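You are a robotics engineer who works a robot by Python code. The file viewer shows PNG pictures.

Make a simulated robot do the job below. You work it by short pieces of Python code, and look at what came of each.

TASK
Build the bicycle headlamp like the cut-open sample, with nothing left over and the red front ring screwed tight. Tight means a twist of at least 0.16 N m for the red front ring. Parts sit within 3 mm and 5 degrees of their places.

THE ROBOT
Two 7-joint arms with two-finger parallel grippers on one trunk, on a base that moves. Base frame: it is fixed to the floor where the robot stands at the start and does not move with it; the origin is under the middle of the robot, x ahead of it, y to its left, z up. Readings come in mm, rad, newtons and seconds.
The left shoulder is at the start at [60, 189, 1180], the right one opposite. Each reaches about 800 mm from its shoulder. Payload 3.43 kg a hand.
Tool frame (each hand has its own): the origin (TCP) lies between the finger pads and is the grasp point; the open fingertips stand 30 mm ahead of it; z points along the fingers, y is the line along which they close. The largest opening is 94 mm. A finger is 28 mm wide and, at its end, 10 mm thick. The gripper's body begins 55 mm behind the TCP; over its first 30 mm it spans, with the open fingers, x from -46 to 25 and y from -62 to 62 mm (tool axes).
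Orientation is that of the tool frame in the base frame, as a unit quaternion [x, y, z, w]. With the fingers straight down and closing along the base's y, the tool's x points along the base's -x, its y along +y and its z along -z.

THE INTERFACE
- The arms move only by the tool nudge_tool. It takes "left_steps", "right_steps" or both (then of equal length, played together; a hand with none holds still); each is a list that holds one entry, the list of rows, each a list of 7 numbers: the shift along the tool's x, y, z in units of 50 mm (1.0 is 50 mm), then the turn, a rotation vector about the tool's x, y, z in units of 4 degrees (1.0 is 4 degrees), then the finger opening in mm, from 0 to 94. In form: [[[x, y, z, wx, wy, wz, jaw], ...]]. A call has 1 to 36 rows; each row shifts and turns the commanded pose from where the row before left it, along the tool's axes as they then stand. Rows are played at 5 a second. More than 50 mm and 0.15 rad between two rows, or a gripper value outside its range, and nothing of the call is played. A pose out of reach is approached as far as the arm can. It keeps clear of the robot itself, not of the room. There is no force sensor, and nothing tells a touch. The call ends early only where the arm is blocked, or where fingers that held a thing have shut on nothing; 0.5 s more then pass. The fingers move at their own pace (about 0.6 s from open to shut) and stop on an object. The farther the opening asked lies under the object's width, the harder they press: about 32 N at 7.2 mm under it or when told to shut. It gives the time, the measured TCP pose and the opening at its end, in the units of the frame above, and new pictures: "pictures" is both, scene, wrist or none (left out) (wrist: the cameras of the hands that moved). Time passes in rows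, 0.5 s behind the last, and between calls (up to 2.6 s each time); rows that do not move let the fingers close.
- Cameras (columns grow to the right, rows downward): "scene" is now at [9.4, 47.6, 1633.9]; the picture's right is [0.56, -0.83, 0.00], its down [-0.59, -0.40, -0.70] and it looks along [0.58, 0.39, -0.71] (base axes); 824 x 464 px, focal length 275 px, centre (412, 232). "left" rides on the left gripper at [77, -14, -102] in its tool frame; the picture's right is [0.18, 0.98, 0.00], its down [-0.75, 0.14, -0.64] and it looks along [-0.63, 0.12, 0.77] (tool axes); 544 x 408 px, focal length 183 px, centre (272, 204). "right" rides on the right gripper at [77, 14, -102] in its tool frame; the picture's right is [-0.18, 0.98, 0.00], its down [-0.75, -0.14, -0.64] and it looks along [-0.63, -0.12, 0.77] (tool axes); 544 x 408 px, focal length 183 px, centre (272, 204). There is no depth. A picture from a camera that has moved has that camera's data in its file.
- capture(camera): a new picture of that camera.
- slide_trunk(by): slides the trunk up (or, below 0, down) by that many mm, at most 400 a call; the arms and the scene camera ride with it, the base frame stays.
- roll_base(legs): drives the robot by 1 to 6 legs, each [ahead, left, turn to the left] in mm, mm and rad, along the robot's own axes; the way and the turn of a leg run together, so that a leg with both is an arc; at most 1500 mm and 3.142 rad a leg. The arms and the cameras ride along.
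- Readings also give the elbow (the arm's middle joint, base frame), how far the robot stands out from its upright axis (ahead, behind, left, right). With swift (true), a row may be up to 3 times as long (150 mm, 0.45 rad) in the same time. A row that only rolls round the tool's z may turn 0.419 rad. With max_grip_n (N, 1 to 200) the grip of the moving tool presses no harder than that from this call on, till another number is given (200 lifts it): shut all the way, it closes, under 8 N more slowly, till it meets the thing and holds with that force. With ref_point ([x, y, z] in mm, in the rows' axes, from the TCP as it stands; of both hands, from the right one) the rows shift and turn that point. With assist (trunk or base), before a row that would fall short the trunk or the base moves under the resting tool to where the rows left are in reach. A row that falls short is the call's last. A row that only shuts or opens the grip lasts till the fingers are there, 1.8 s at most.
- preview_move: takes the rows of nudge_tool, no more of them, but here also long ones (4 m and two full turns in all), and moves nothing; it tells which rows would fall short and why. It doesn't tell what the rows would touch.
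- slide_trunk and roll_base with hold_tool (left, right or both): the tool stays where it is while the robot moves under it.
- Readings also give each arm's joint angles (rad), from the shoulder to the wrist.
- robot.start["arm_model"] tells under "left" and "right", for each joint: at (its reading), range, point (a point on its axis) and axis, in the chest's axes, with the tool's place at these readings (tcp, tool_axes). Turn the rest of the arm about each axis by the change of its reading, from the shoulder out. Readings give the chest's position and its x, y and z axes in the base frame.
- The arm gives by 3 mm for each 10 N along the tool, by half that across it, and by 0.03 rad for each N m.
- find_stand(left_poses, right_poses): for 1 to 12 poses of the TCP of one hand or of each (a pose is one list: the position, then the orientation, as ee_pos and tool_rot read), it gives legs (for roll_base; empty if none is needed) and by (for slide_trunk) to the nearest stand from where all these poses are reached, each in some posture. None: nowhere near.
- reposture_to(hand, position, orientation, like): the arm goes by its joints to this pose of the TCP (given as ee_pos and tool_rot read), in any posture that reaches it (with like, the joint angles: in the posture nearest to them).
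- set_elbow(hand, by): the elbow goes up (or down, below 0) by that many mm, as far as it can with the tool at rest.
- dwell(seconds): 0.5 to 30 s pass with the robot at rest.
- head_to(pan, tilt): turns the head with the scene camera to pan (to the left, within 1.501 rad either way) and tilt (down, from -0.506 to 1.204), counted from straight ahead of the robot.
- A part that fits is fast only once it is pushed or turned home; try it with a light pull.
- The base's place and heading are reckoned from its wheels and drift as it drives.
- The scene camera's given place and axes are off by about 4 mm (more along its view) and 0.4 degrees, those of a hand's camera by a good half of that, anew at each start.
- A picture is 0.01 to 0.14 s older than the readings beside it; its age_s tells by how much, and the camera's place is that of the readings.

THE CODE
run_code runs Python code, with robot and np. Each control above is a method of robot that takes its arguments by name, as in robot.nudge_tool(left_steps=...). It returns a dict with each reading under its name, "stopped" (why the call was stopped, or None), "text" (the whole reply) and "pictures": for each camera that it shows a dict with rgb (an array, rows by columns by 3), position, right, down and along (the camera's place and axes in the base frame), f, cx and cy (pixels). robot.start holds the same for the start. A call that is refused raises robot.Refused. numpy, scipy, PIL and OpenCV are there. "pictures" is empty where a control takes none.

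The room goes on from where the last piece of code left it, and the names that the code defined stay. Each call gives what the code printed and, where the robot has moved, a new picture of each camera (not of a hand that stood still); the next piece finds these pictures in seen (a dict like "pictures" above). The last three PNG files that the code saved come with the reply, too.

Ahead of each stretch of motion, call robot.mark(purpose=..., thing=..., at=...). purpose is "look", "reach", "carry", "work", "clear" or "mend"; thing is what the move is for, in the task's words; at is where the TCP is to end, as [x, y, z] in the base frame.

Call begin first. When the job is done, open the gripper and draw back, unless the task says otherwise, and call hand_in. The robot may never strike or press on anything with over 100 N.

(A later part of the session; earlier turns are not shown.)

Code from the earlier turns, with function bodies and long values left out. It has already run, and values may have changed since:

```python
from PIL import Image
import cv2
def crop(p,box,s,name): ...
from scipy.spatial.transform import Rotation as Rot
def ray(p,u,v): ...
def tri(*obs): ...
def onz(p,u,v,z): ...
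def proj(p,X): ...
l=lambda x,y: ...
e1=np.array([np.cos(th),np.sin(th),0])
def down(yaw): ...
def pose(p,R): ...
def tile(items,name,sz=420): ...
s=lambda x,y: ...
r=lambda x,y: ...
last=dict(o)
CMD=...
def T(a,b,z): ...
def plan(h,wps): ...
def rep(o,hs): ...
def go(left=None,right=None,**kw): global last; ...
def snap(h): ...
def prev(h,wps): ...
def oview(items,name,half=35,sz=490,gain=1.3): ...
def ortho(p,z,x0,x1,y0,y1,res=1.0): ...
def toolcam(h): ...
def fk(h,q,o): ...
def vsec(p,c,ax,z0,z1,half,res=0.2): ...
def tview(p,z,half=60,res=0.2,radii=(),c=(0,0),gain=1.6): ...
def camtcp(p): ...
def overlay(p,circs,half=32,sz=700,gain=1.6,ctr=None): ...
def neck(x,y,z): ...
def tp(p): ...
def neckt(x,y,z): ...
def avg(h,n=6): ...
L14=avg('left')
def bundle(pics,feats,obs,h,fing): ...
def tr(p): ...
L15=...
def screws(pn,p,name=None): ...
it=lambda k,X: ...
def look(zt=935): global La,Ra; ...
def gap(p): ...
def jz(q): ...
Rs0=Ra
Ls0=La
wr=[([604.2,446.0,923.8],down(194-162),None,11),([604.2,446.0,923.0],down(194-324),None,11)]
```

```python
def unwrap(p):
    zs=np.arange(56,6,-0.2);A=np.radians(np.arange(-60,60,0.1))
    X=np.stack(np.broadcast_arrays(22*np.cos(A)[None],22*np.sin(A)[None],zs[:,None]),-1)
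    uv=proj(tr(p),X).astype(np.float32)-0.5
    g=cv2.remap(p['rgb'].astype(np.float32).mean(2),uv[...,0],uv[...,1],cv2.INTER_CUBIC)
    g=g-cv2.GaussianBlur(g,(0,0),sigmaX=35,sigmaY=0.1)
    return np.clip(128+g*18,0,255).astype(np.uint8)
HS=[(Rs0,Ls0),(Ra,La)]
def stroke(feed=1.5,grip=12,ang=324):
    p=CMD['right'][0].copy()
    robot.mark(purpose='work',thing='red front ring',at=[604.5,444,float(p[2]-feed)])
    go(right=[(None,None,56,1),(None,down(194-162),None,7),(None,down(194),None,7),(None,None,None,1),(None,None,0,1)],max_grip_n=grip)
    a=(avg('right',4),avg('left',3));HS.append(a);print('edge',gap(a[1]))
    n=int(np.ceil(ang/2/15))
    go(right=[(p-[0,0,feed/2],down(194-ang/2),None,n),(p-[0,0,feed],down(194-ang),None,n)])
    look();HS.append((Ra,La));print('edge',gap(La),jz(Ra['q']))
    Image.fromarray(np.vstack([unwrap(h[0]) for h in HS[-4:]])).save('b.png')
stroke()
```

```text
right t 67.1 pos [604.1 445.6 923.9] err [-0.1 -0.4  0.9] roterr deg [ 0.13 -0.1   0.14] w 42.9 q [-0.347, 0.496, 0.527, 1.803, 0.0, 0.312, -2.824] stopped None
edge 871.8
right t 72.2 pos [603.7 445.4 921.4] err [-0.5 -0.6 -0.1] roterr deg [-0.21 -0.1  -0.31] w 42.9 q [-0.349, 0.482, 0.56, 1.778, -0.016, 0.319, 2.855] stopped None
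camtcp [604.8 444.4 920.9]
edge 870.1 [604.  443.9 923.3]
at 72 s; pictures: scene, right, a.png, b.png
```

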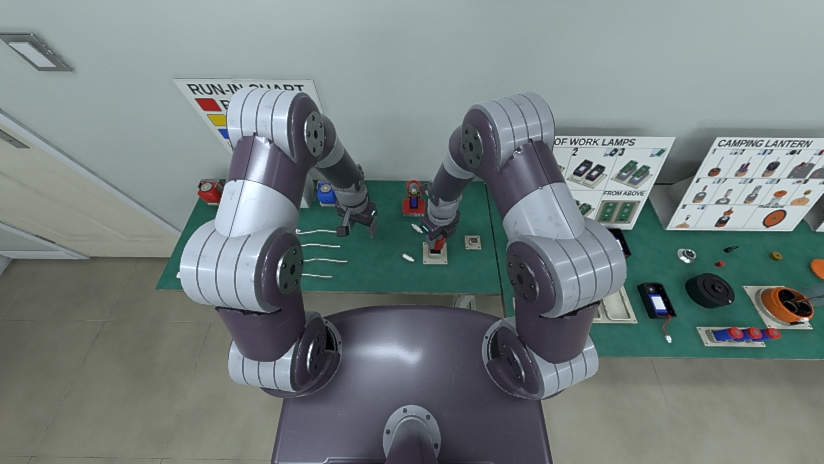

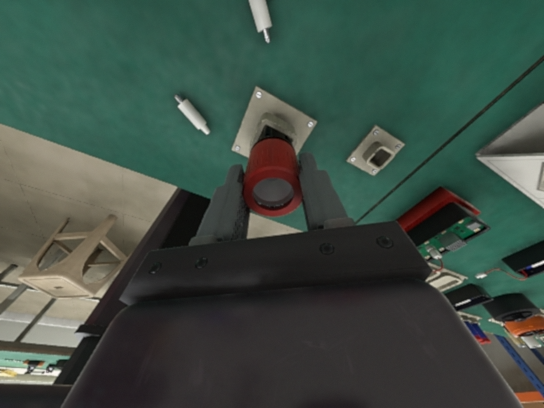

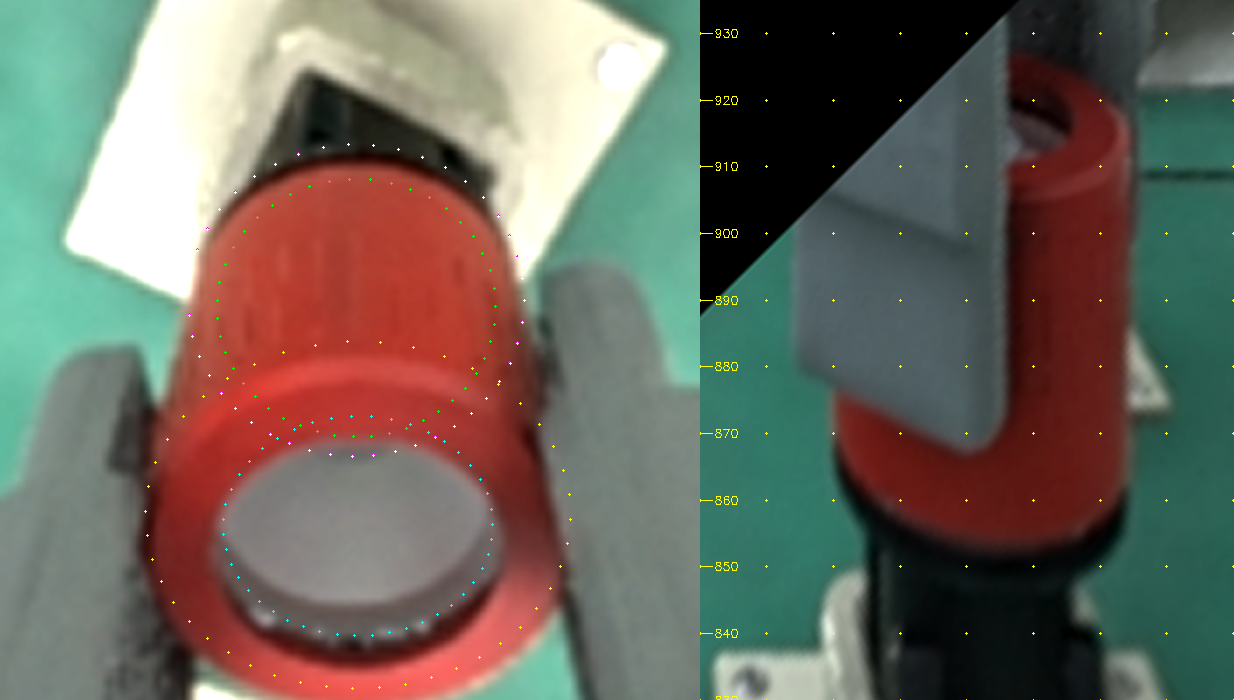

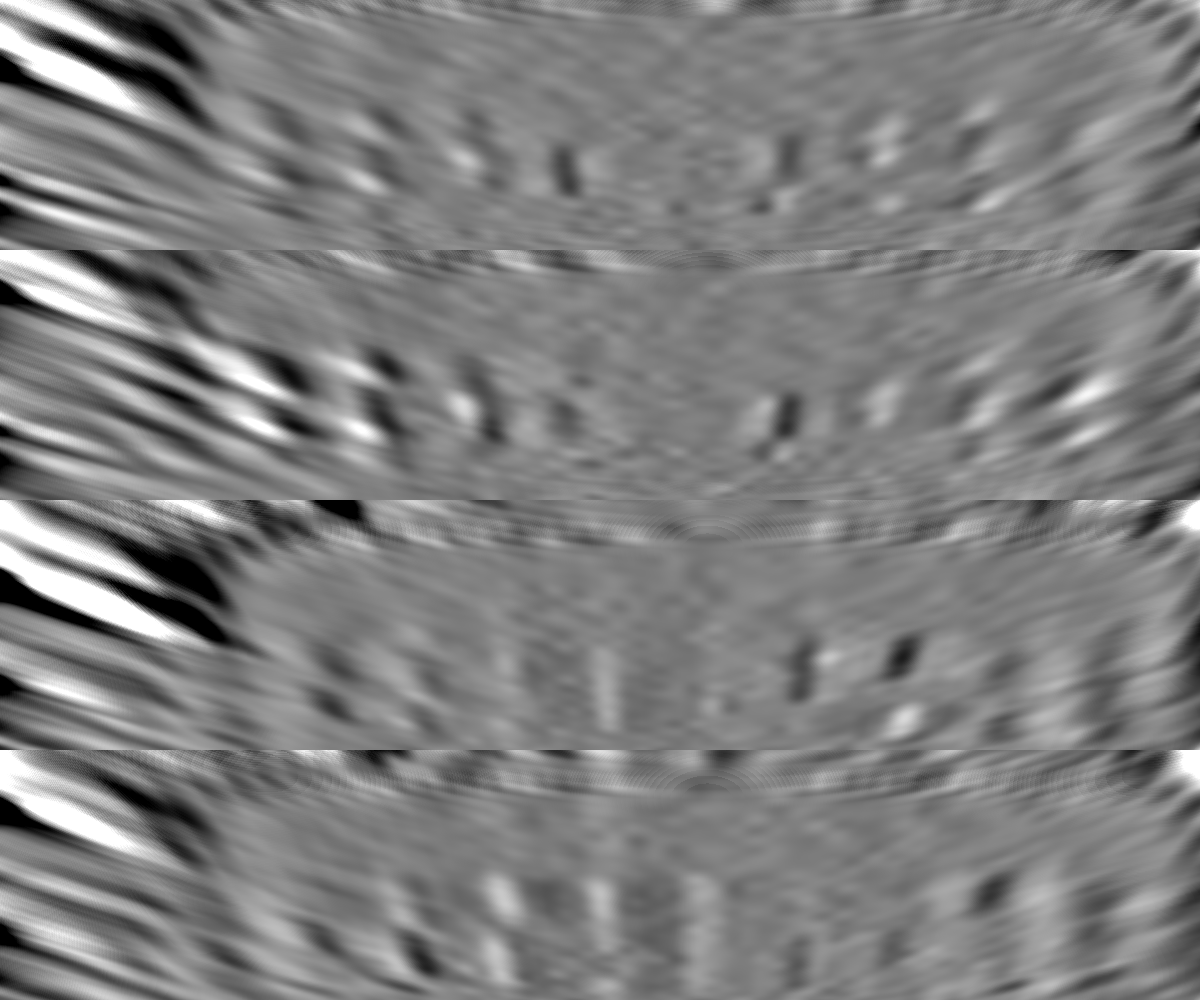

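```python
def prof(p,r_):
    q=dict(L14,rgb=p['rgb']);c=np.array([604,444.6,0.]);d=L14['position']-c;a0=np.arctan2(d[1],d[0])
    zs=np.arange(850,885,0.1);A=a0+np.radians(np.arange(-30,31,2))
    X=np.stack(np.broadcast_arrays(c[0]+r_*np.cos(A)[None],c[1]+r_*np.sin(A)[None],zs[:,None]),-1)
    uv=proj(q,X).astype(np.float32)-0.5
    return zs,cv2.remap(p['rgb'],uv[...,0],uv[...,1],cv2.INTER_CUBIC).astype(float).mean(1)
for p in (L14,L15):
    zs,im=prof(p,18);g=im[:,1];print('collar top',zs[np.argmax(g>0.5*g[:260].max())])
print([gap(h[1]) for h in HS])
Image.fromarray(np.hstack([vsec(dict(L14,rgb=p['rgb']),[604,444.6],-e1,835,935,28,0.15) for p in (L15,HS[0][1],HS[1][1],HS[3][1])])).save('a.png')
```

```text
collar top 866.1000000000037
collar top 866.7000000000038
[np.float64(873.3), np.float64(872.1), np.float64(871.8), np.float64(870.1)]
at 72 s; pictures: a.png
```

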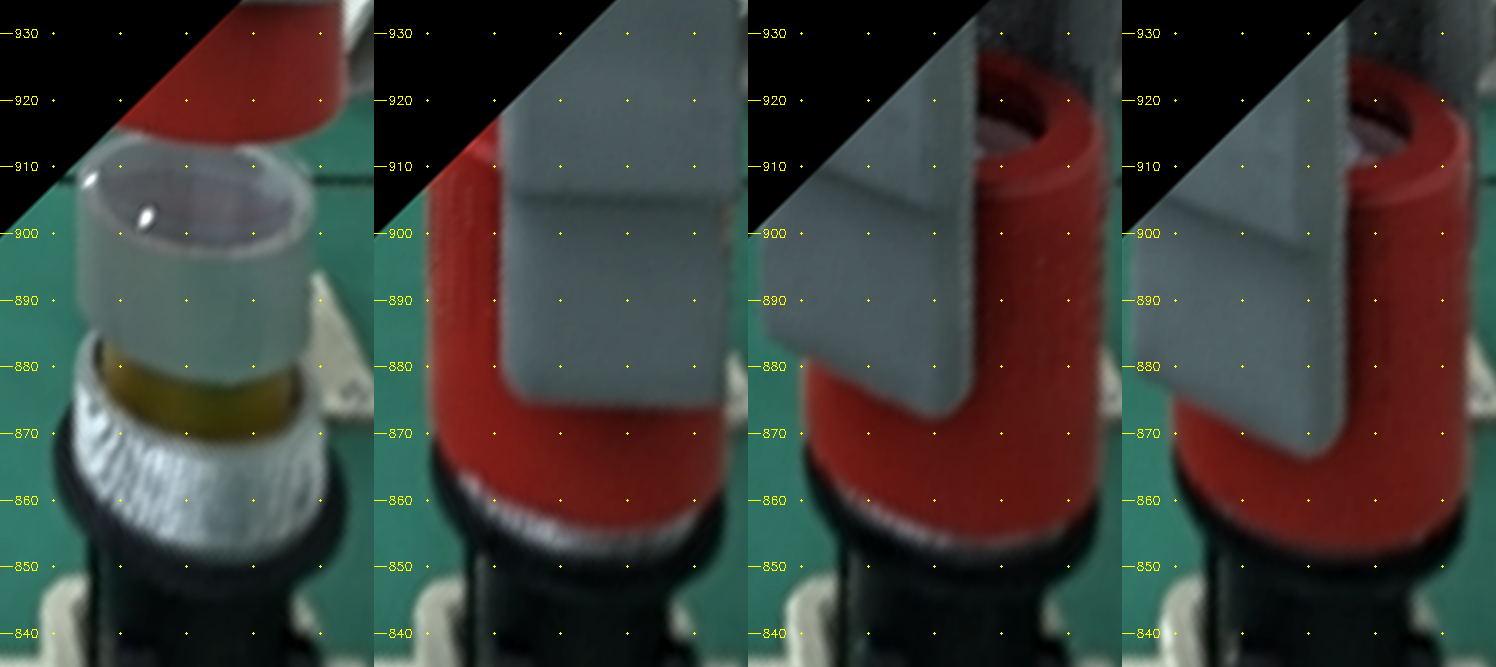

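```python
stroke(feed=1.6)
```

```text
right t 77.4 pos [603.9 445.3 921.2] err [-0.3 -0.7 -0.3] roterr deg [-0.01  0.11  0.01] w 43.4 q [-0.347, 0.471, 0.578, 1.766, -0.002, 0.326, -2.82] stopped None
edge 870.2
right t 82.4 pos [604.7 444.7 919.1] err [ 0.5 -1.3 -0.8] roterr deg [ 0.05 -0.1  -0.71] w 43.4 q [-0.346, 0.463, 0.602, 1.751, 0.002, 0.323, 2.841] stopped None
camtcp [605.6 445.1 920. ]
edge 868.3 [603.1 443.5 921.7]
at 82 s; pictures: scene, a.png, b.png
```

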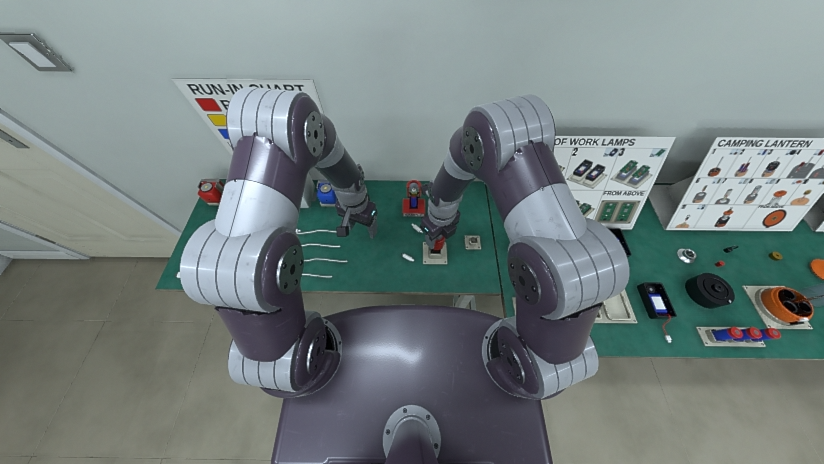

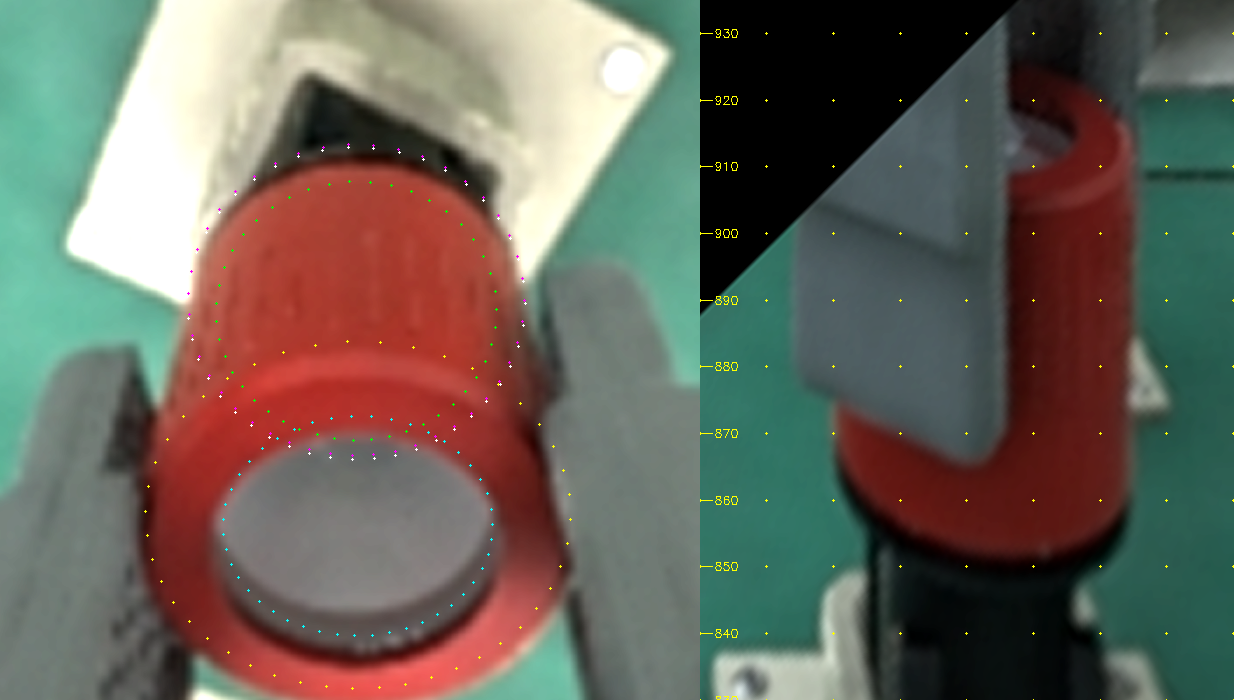

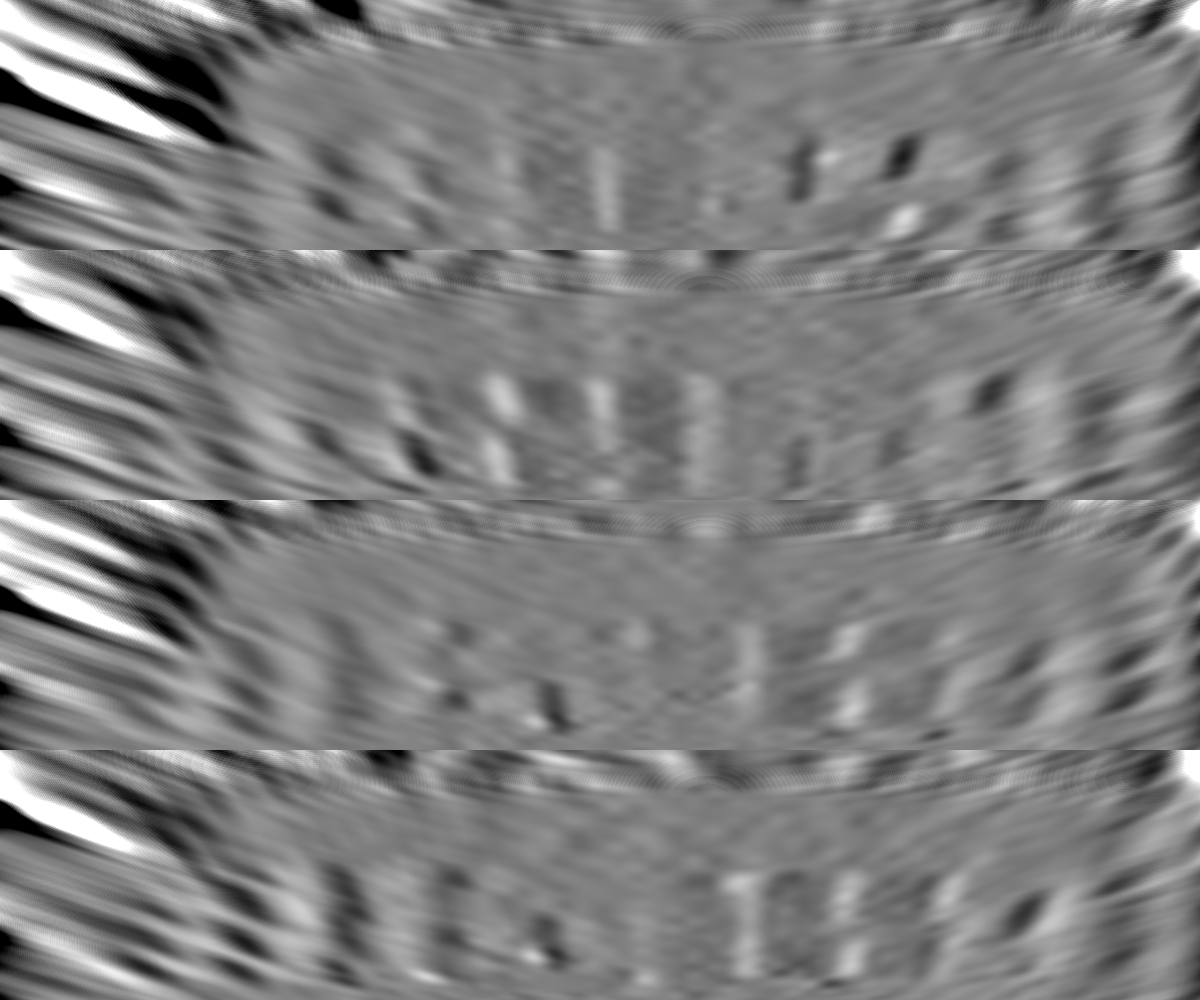

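```python
stroke(feed=1.0,ang=200)
```

```text
right t 87.5 pos [604.9 444.1 919.1] err [ 0.7 -1.9 -0.8] roterr deg [ 0.01 -0.11 -0.22] w 43.5 q [-0.351, 0.461, 0.613, 1.742, -0.01, 0.323, -2.805] stopped None
edge 868.4
right t 91.0 pos [604.5 444.2 917.2] err [ 0.3 -1.8 -1.7] roterr deg [-0.34  0.02 -0.42] w 43.5 q [-0.351, 0.463, 0.618, 1.733, -0.017, 0.33, 0.7] stopped None
camtcp [605.4 444.9 918.2]
edge 867.2 [603.3 443.8 919.3]
at 91 s; pictures: scene, right, a.png, b.png
```

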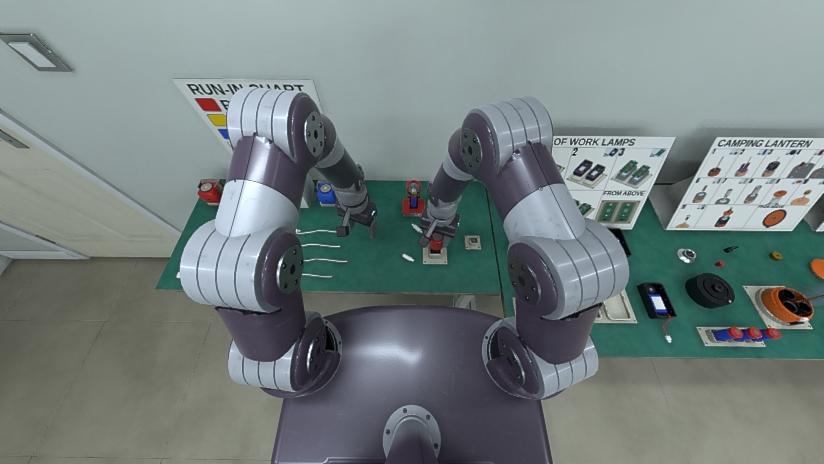

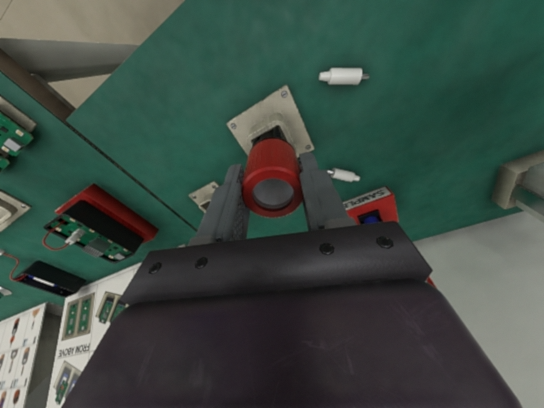

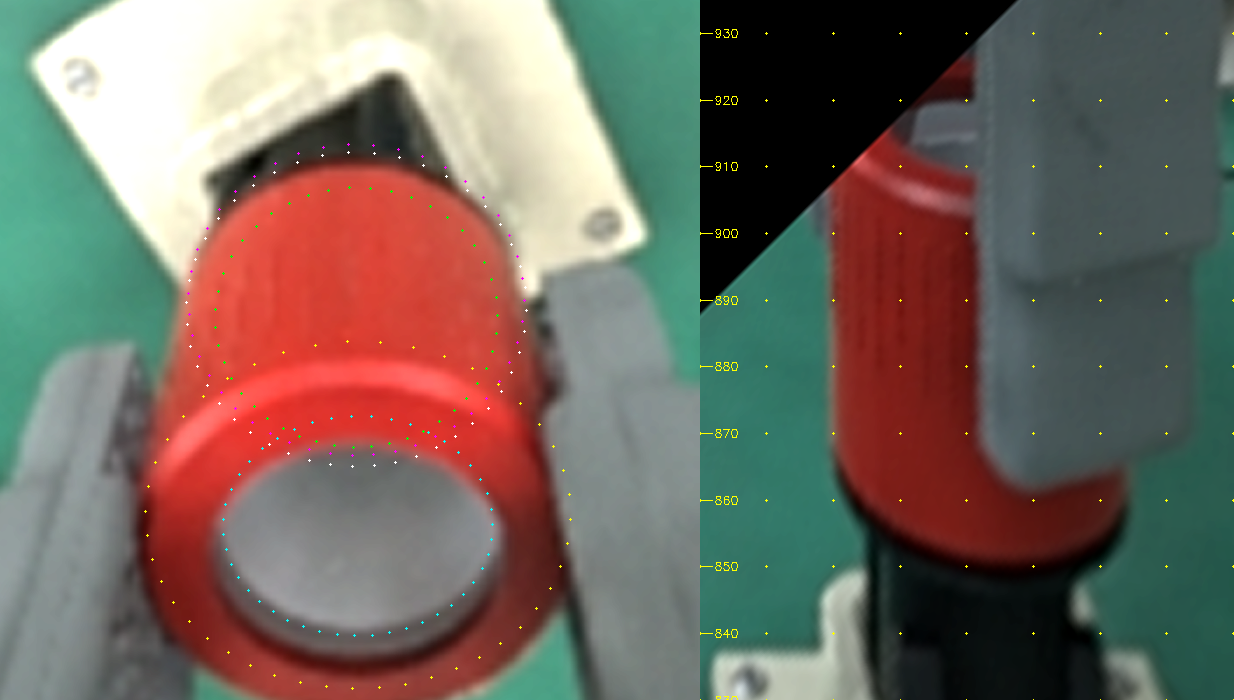

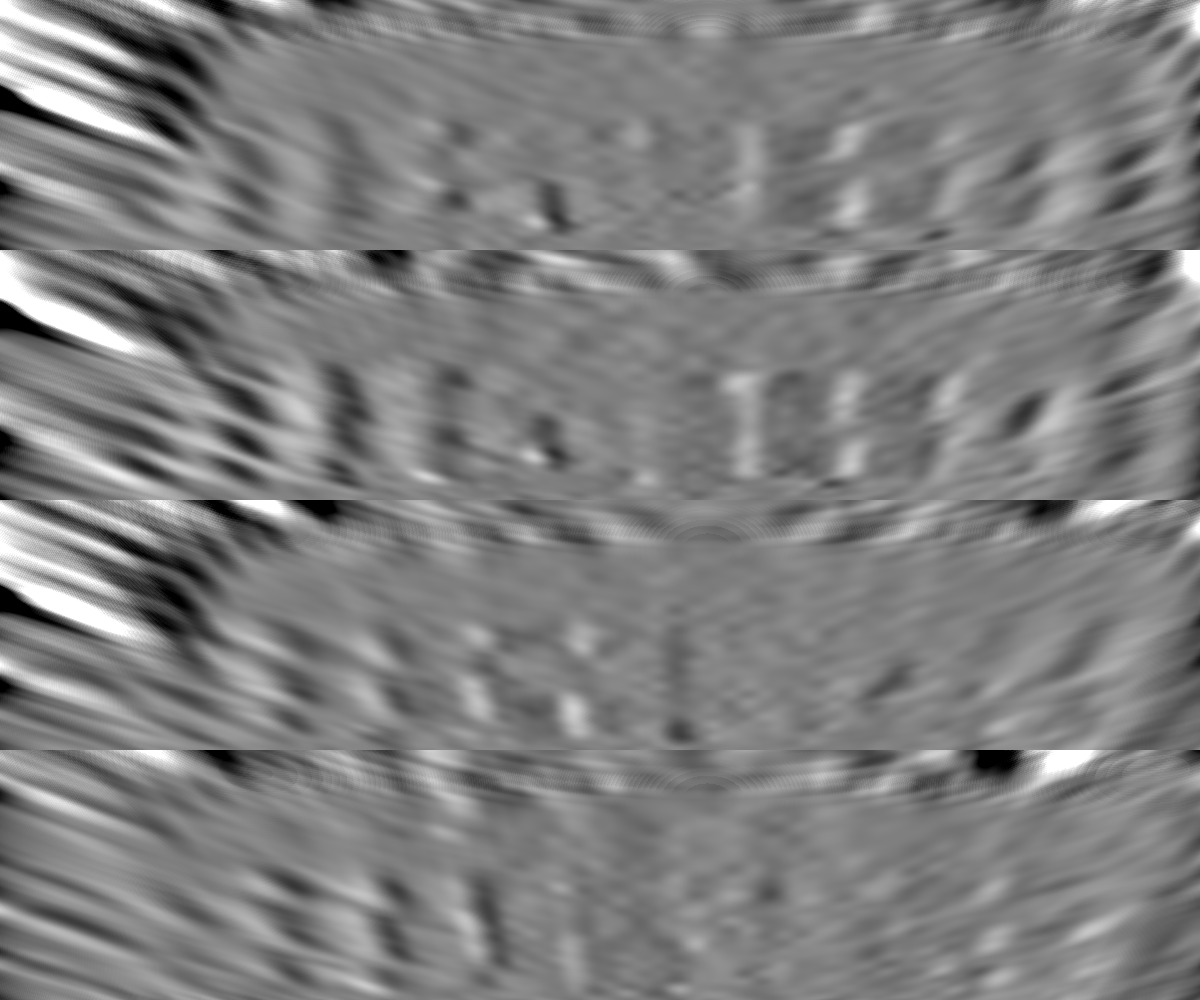

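```python
YAW=194-200
def more(ang,feed,grip=None):
    global YAW
    YAW-=ang;p=CMD['right'][0].copy()
    kw={} if grip is None else dict(max_grip_n=grip)
    go(right=[(p-[0,0,feed],down(YAW),None,int(np.ceil(ang/11)))],**kw)
    look();HS.append((Ra,La));print('edge',gap(La),'cam roterr',np.degrees((camtcp(Ra)[1]*CMD['right'][1].inv()).as_rotvec()).round(2))
    Image.fromarray(np.vstack([unwrap(h[0]) for h in HS[-4:]])).save('b.png')
more(115,0.4)
for h in HS: print(np.degrees((camtcp(h[0])[1]*h[0]['cmd'][1].inv()).as_rotvec()).round(2),np.degrees((h[0]['R']*h[0]['cmd'][1].inv()).as_rotvec()).round(2),np.degrees((Rot.from_matrix(fk('right',h[0]['q'],last)[1])*h[0]['cmd'][1].inv()).as_rotvec()).round(2))
```

```text
right t 93.6 pos [604.1 443.8 916.5] err [-0.1 -2.2 -2. ] roterr deg [ 0.27 -0.24 -0.43] w 43.5 q [-0.346, 0.454, 0.63, 1.737, 0.0, 0.314, 2.683] stopped None
camtcp [604.2 443.7 916.4]
edge 866.9 cam roterr [ 0.12 -0.32 -0.24]
[-0.08 -0.13  0.09] [-0.   -0.    0.14] [ 0.01 -0.1   0.16]
[-0.08 -0.02  0.26] [-0.05  0.1   0.16] [ 0.08 -0.05  0.22]
[ 0.05 -0.26  0.19] [ 0.13 -0.1   0.14] [ 0.18 -0.13  0.18]
[-0.25 -0.15 -0.34] [-0.21 -0.1  -0.31] [-0.1  -0.24 -0.22]
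[-0.06 -0.02  0.05] [-0.01  0.11  0.01] [ 0.05 -0.    0.06]
[ 0.13 -0.08 -0.45] [ 0.05 -0.1  -0.71] [ 0.18 -0.06 -0.57]
[-0.09 -0.2  -0.31] [ 0.01 -0.11 -0.22] [-0.01 -0.18 -0.14]
[-0.39 -0.02 -0.51] [-0.34  0.02 -0.42] [-0.27 -0.01 -0.58]
[ 0.12 -0.32 -0.24] [ 0.27 -0.24 -0.43] [ 0.27 -0.27 -0.41]
at 94 s; pictures: scene, right, a.png, b.png
```

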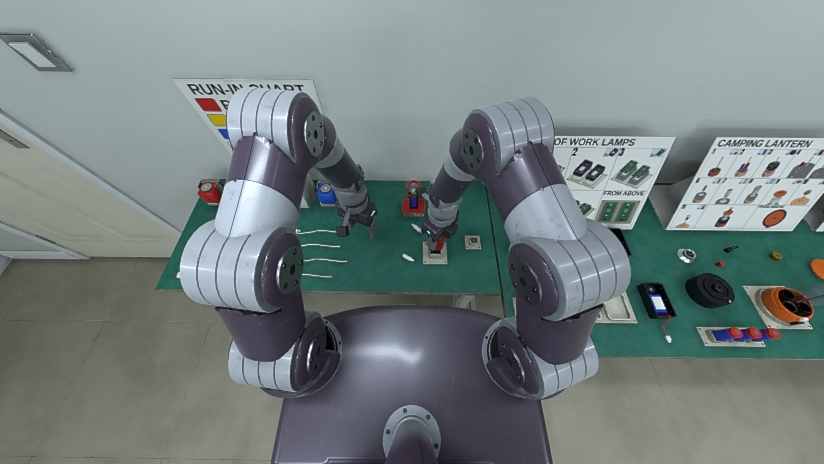

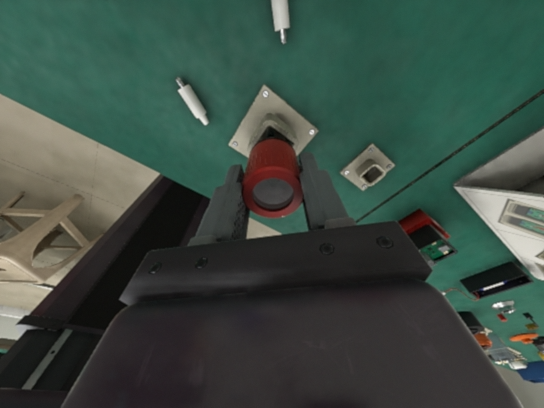

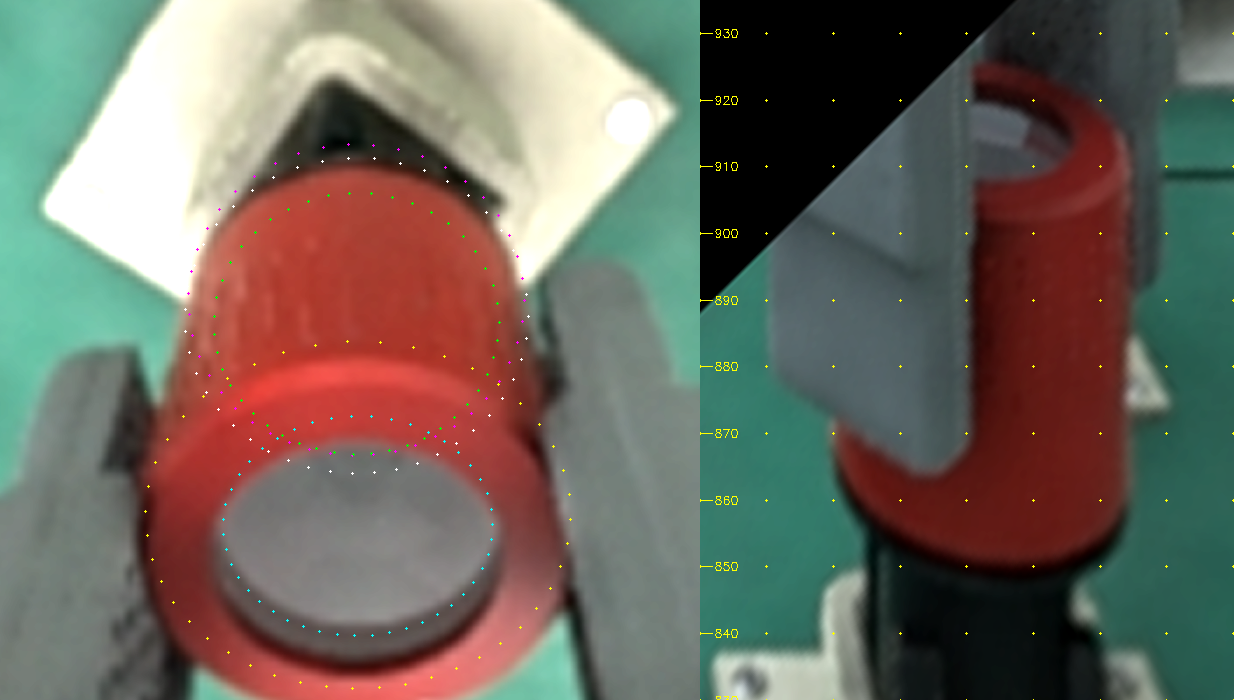

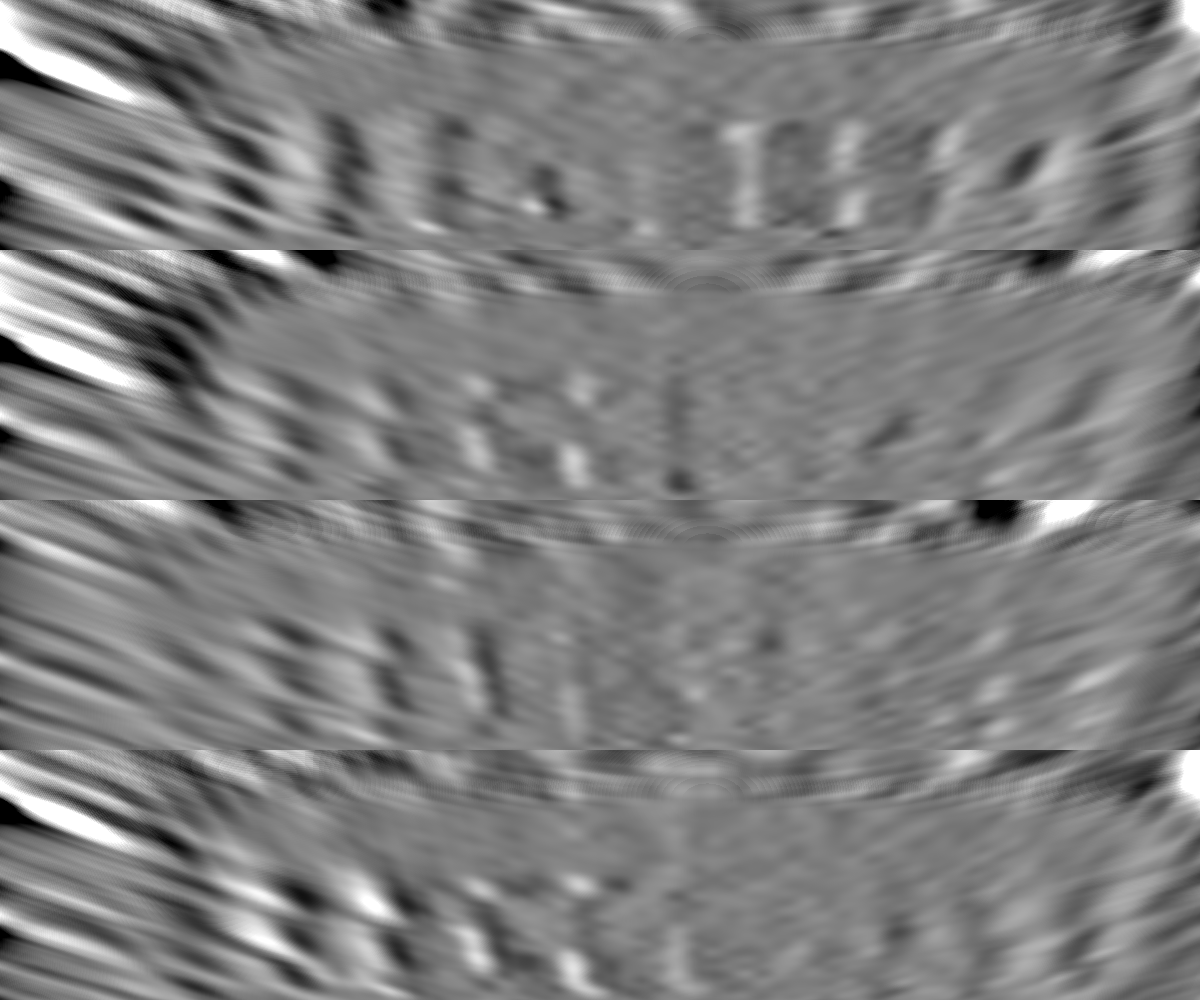

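```python
prev('right',[(None,down(YAW-14),None,2)])
more(14,0.0)
```

```text
every row is in reach
right t 94.3 pos [604.  444.3 916.5] err [-0.2 -1.7 -2. ] roterr deg [-0.08 -0.41 -0.23] w 43.7 q [-0.351, 0.452, 0.63, 1.735, -0.019, 0.316, 2.948] stopped None
camtcp [605.4 445.2 916.9]
edge 866.8 cam roterr [-0.11 -0.45 -0.22]
at 94 s; pictures: scene, right, a.png, b.png
```

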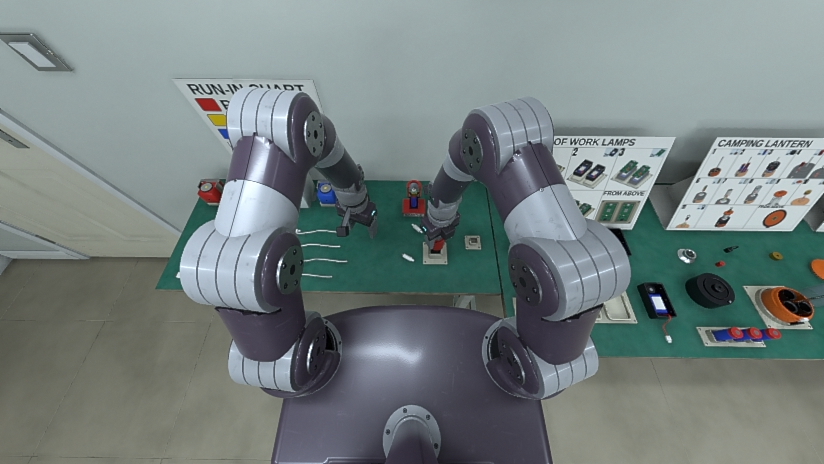

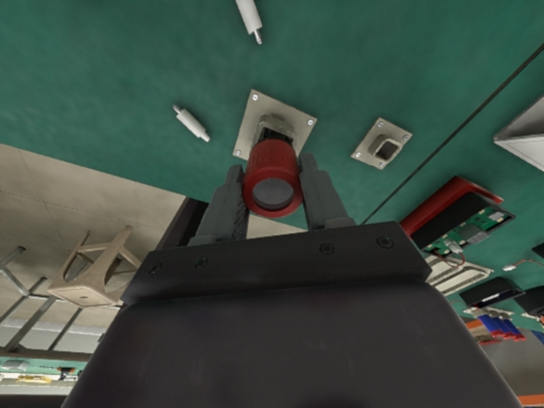

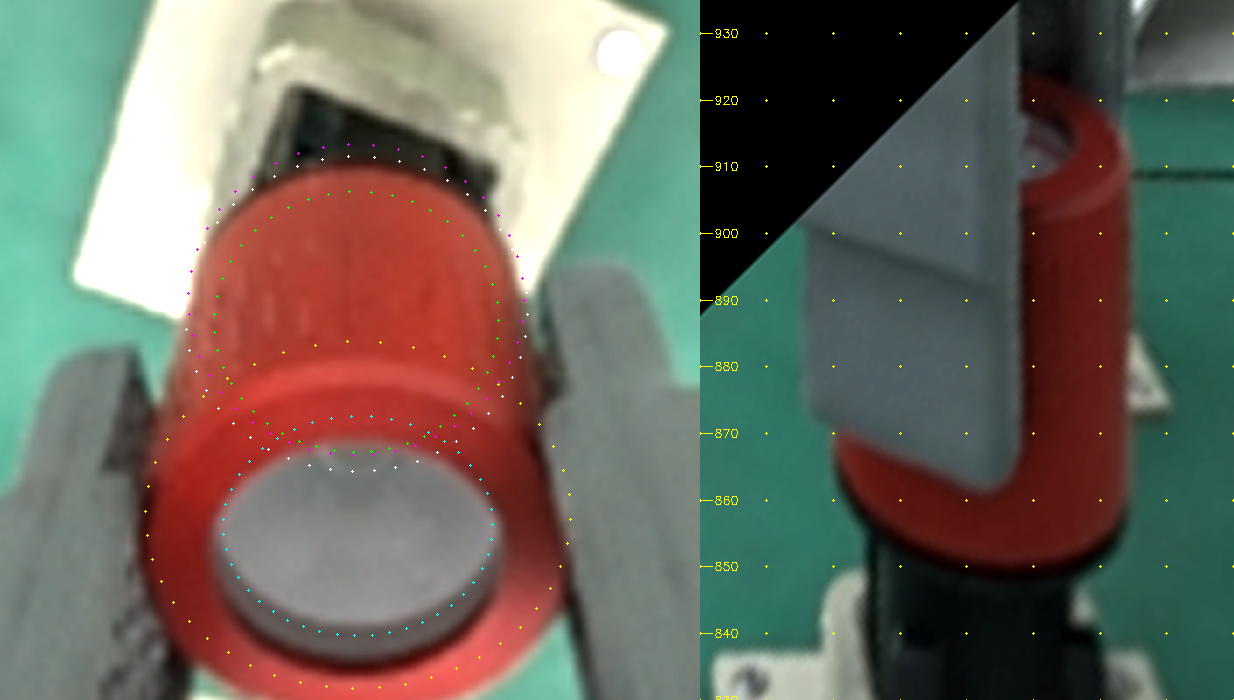

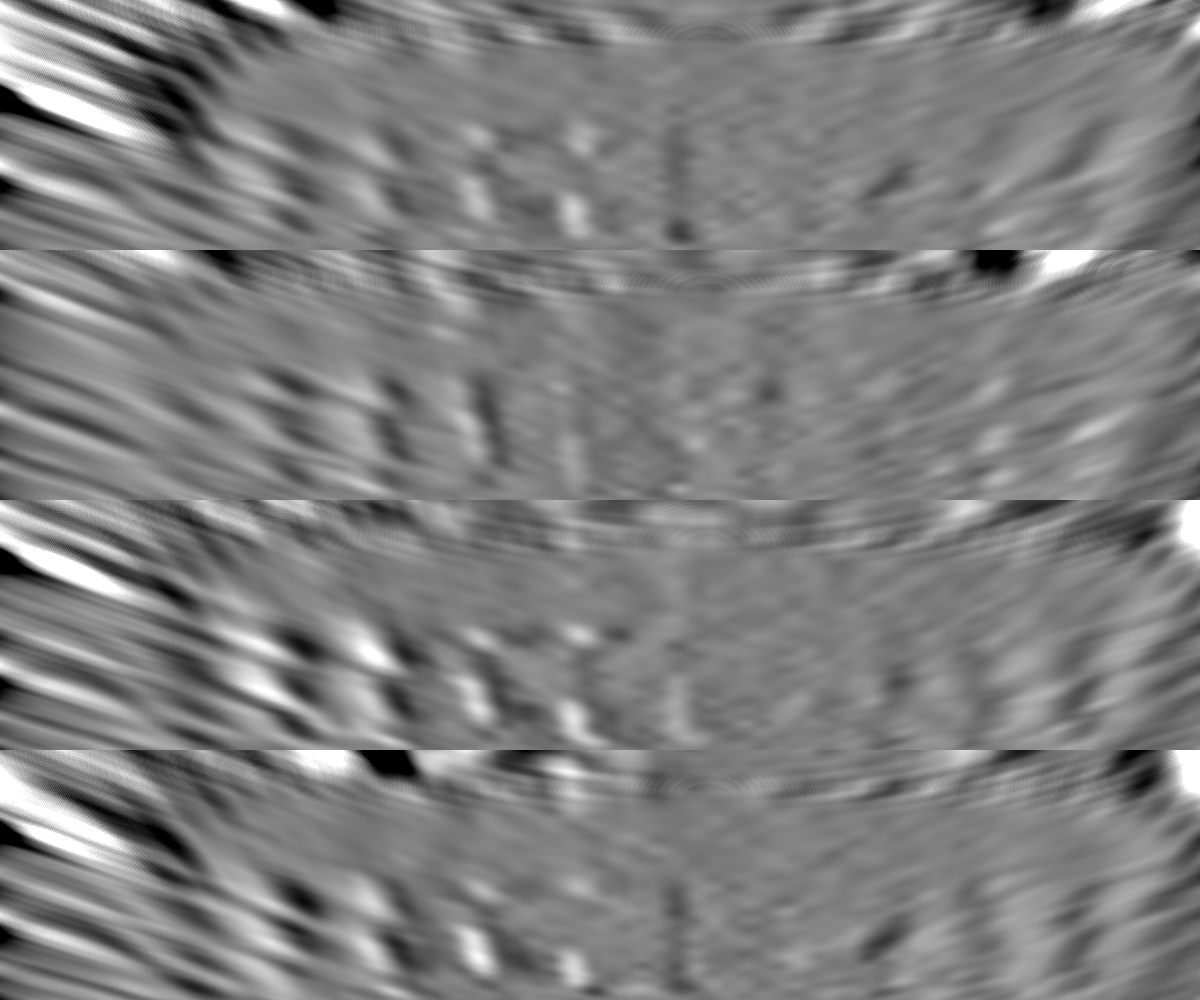

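```python
robot.mark(purpose='work',thing='red front ring',at=[604.5,444,917.5])
go(right=[(None,None,56,1),(None,down(7),None,6),(None,down(149),None,6),(None,None,None,1),(None,None,0,1)],max_grip_n=12)
YAW=149
a=(avg('right',4),avg('left',3));HS.append(a);print('edge',gap(a[1]))
more(95,0.3)
```

```text
right t 99.2 pos [602.5 444.6 917.3] err [-1.7 -1.4 -1.2] roterr deg [-0.14 -0.08  0.04] w 43.5 q [-0.353, 0.45, 0.637, 1.728, -0.012, 0.325, -2.019] stopped None
edge 866.7
right t 102.0 pos [603.8 443.5 917.5] err [-0.4 -2.5 -0.7] roterr deg [ 0.   -0.51 -0.25] w 43.5 q [-0.349, 0.45, 0.639, 1.728, -0.01, 0.319, -0.361] stopped None
camtcp [604.2 445.2 915.6]
edge 866.6 cam roterr [-0.01 -0.35 -0.24]
at 102 s; pictures: scene, right, a.png, b.png
```

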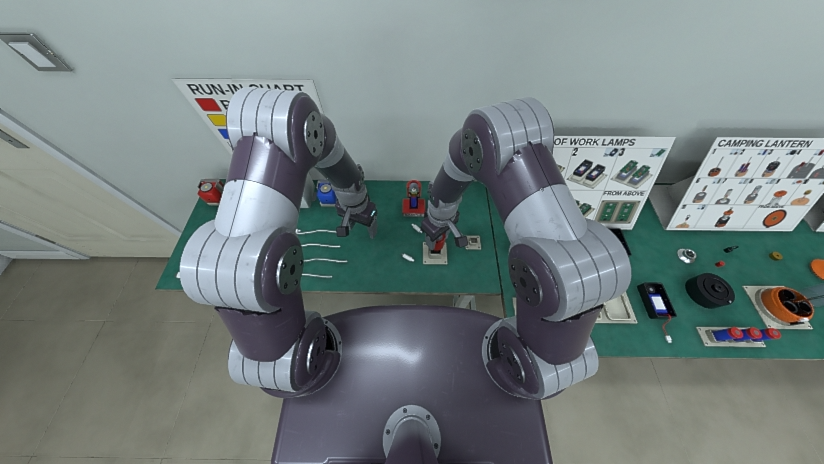

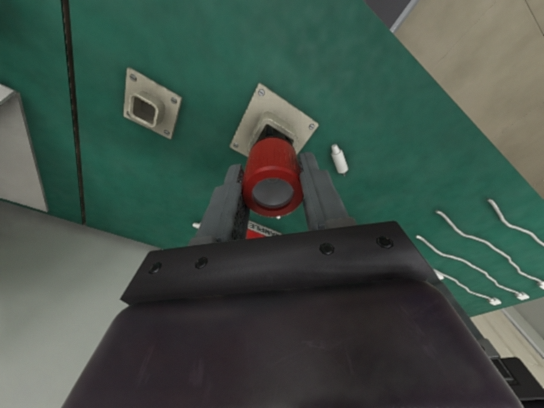

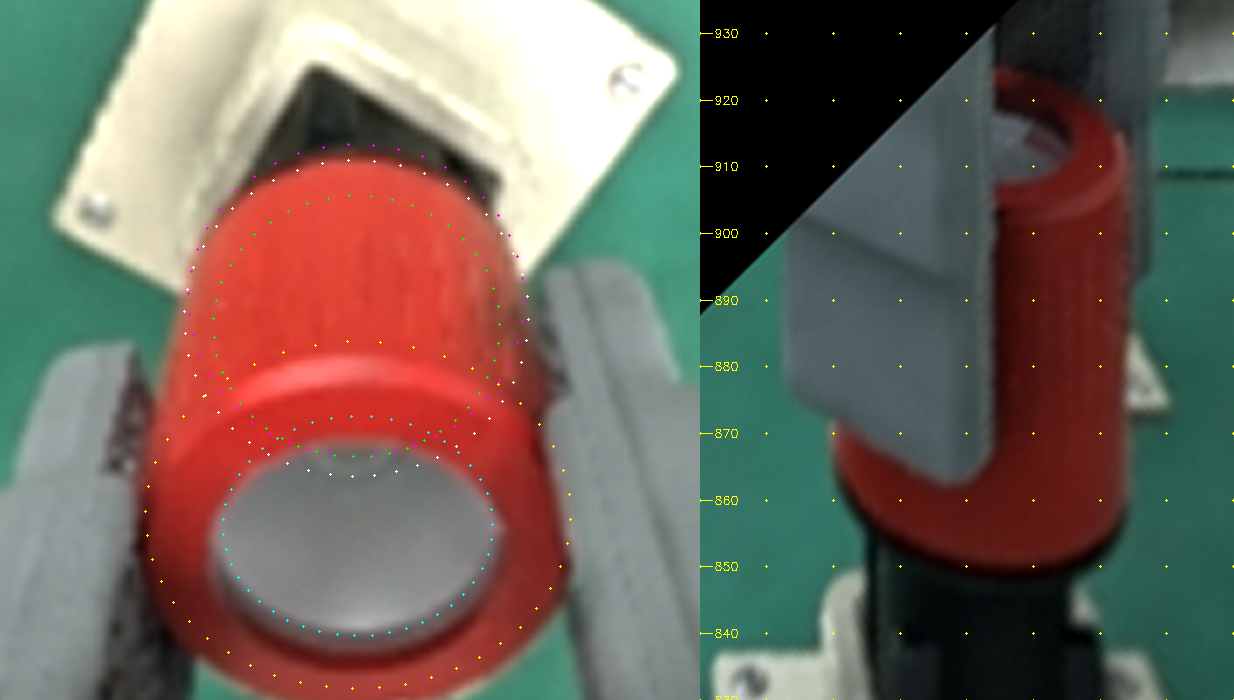

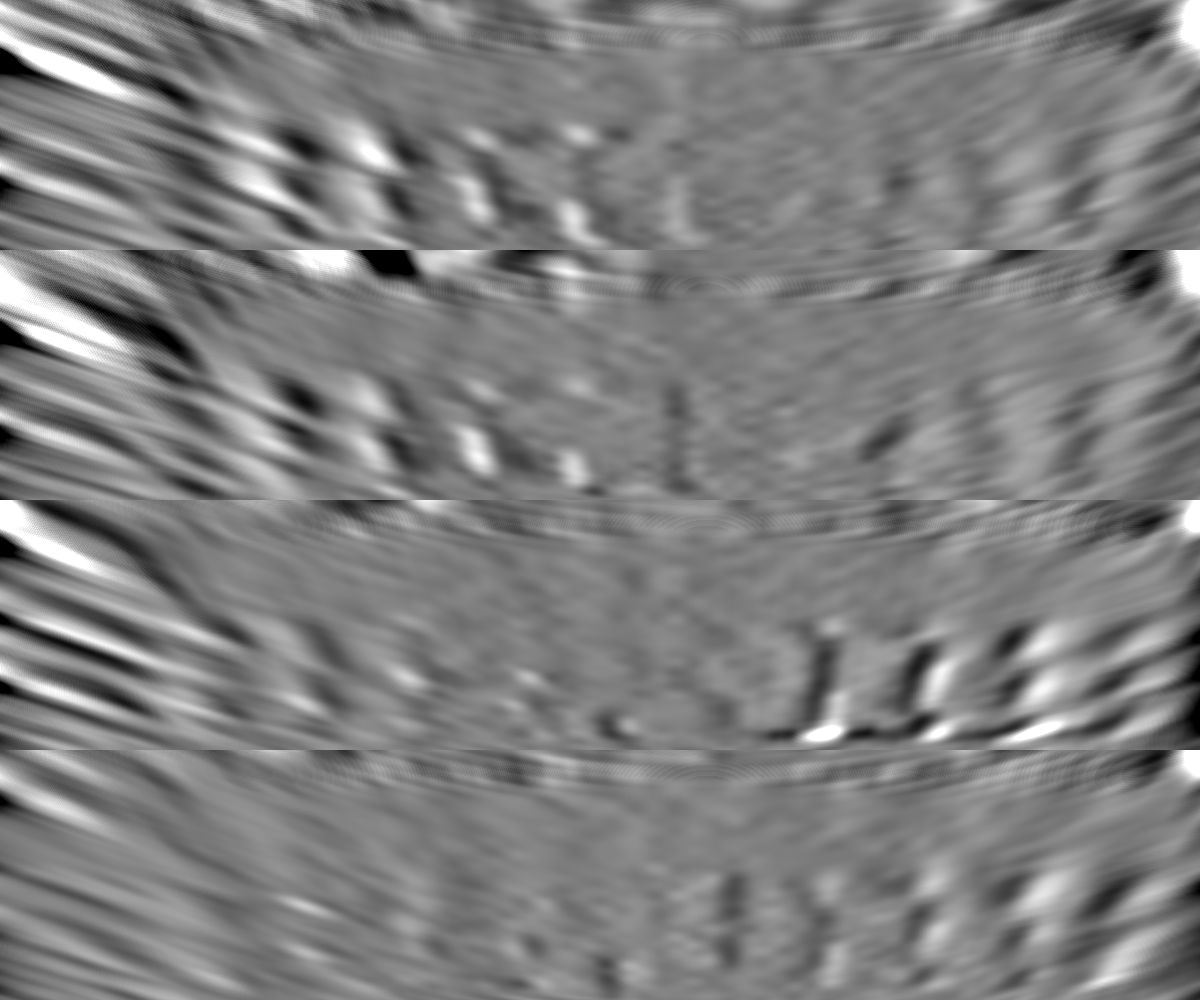

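```python
def reg(a,b,box):
    g=lambda p:cv2.GaussianBlur(p['rgb'].astype(np.float32)[...,1],(0,0),0.7)
    m=np.zeros((408,544),np.uint8);m[box[1]:box[3],box[0]:box[2]]=1
    W=np.eye(2,3,dtype=np.float32)
    try: _,W=cv2.findTransformECC(g(a),g(b),W,cv2.MOTION_TRANSLATION,(3,100,1e-6),m,1)
    except Exception as e: return None
    return W[:,2].round(2)
for h in HS: print(gap(h[1]),'plate',reg(HS[0][1],h[1],(125,140,160,180)),'plate2',reg(HS[0][1],h[1],(52,115,85,138)),'body',reg(HS[0][1],h[1],(84,172,104,192)))
Image.fromarray(np.hstack([np.clip(vsec(dict(L14,rgb=(255*(h[1]['rgb']/255.)**0.6).astype(np.uint8)),[604,444.6],-e1,805,880,27,0.16),0,255) for h in (HS[5],HS[7],HS[9],HS[11])])).save('a.png')
```

```text
873.3 plate [0. 0.] plate2 [ 0. -0.] body [ 0. -0.]
872.1 plate [-0.53 -0.01] plate2 [-0.38 -0.04] body [-0.44 -0.12]
871.8 plate [-0.24 -0.14] plate2 [-0.35 -0.13] body [-0.52 -0.2 ]
870.1 plate [-0.57 -0.11] plate2 [-0.47 -0.2 ] body [-1.41 -0.37]
870.2 plate [-0.52 -0.13] plate2 [-0.59 -0.28] body [-1.14 -0.37]
868.3 plate [-0.47 -0.07] plate2 [-0.34 -0.  ] body [-0.9  -0.33]
868.4 plate [-0.53 -0.08] plate2 [-0.45 -0.16] body [-0.52 -0.57]
867.2 plate [-0.34 -0.16] plate2 [-0.37 -0.08] body [-0.84 -0.48]
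866.9 plate [-0.07 -0.01] plate2 [-0.05  0.07] body [-0.84 -0.39]
866.8 plate [-0.58 -0.15] plate2 [-0.5  -0.31] body [-1.09 -0.58]
866.7 plate [-0.38 -0.15] plate2 [-0.3  -0.01] body [-0.74 -0.65]
866.6 plate [-0.51 -0.05] plate2 [-0.52 -0.24] body [-1.3  -0.61]
at 102 s; pictures: a.png
```

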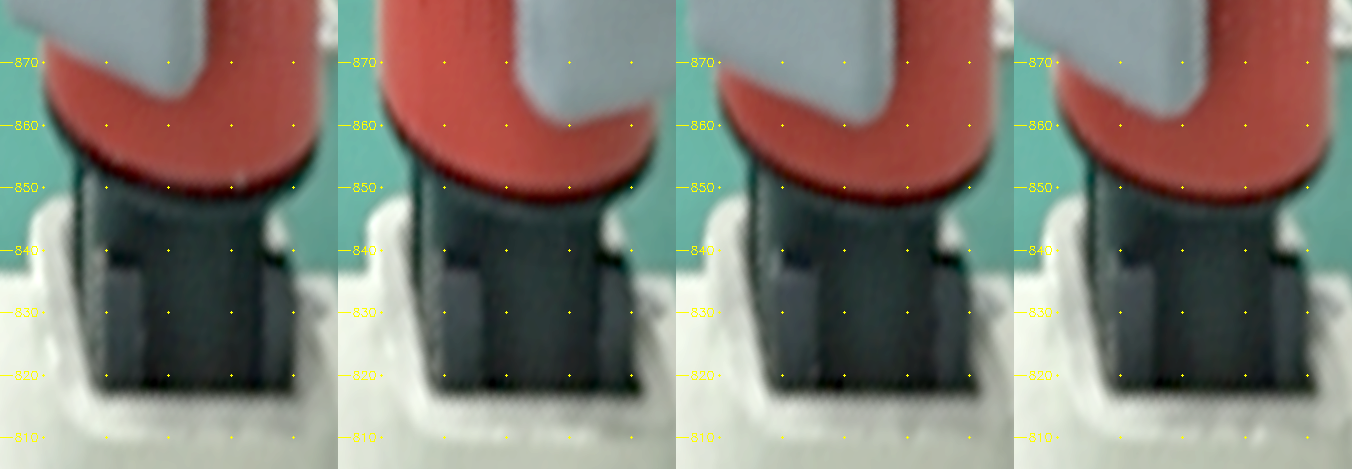

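```python
more(65,0.8);h=HS[-1];print(reg(HS[0][1],h[1],(125,140,160,180)),reg(HS[0][1],h[1],(84,172,104,192)))
```

```text
right t 103.8 pos [604.8 444.2 917.3] err [ 0.6 -1.8 -0.1] roterr deg [-0.13 -0.1  -0.02] w 43.6 q [-0.347, 0.449, 0.641, 1.726, -0.005, 0.323, 0.763] stopped None
camtcp [604.2 445.  916.4]
edge 866.5 cam roterr [ 0.02 -0.04  0.08]
[-0.47 -0.34] [-1.4  -0.71]
at 104 s; pictures: scene, right, a.png, b.png
```

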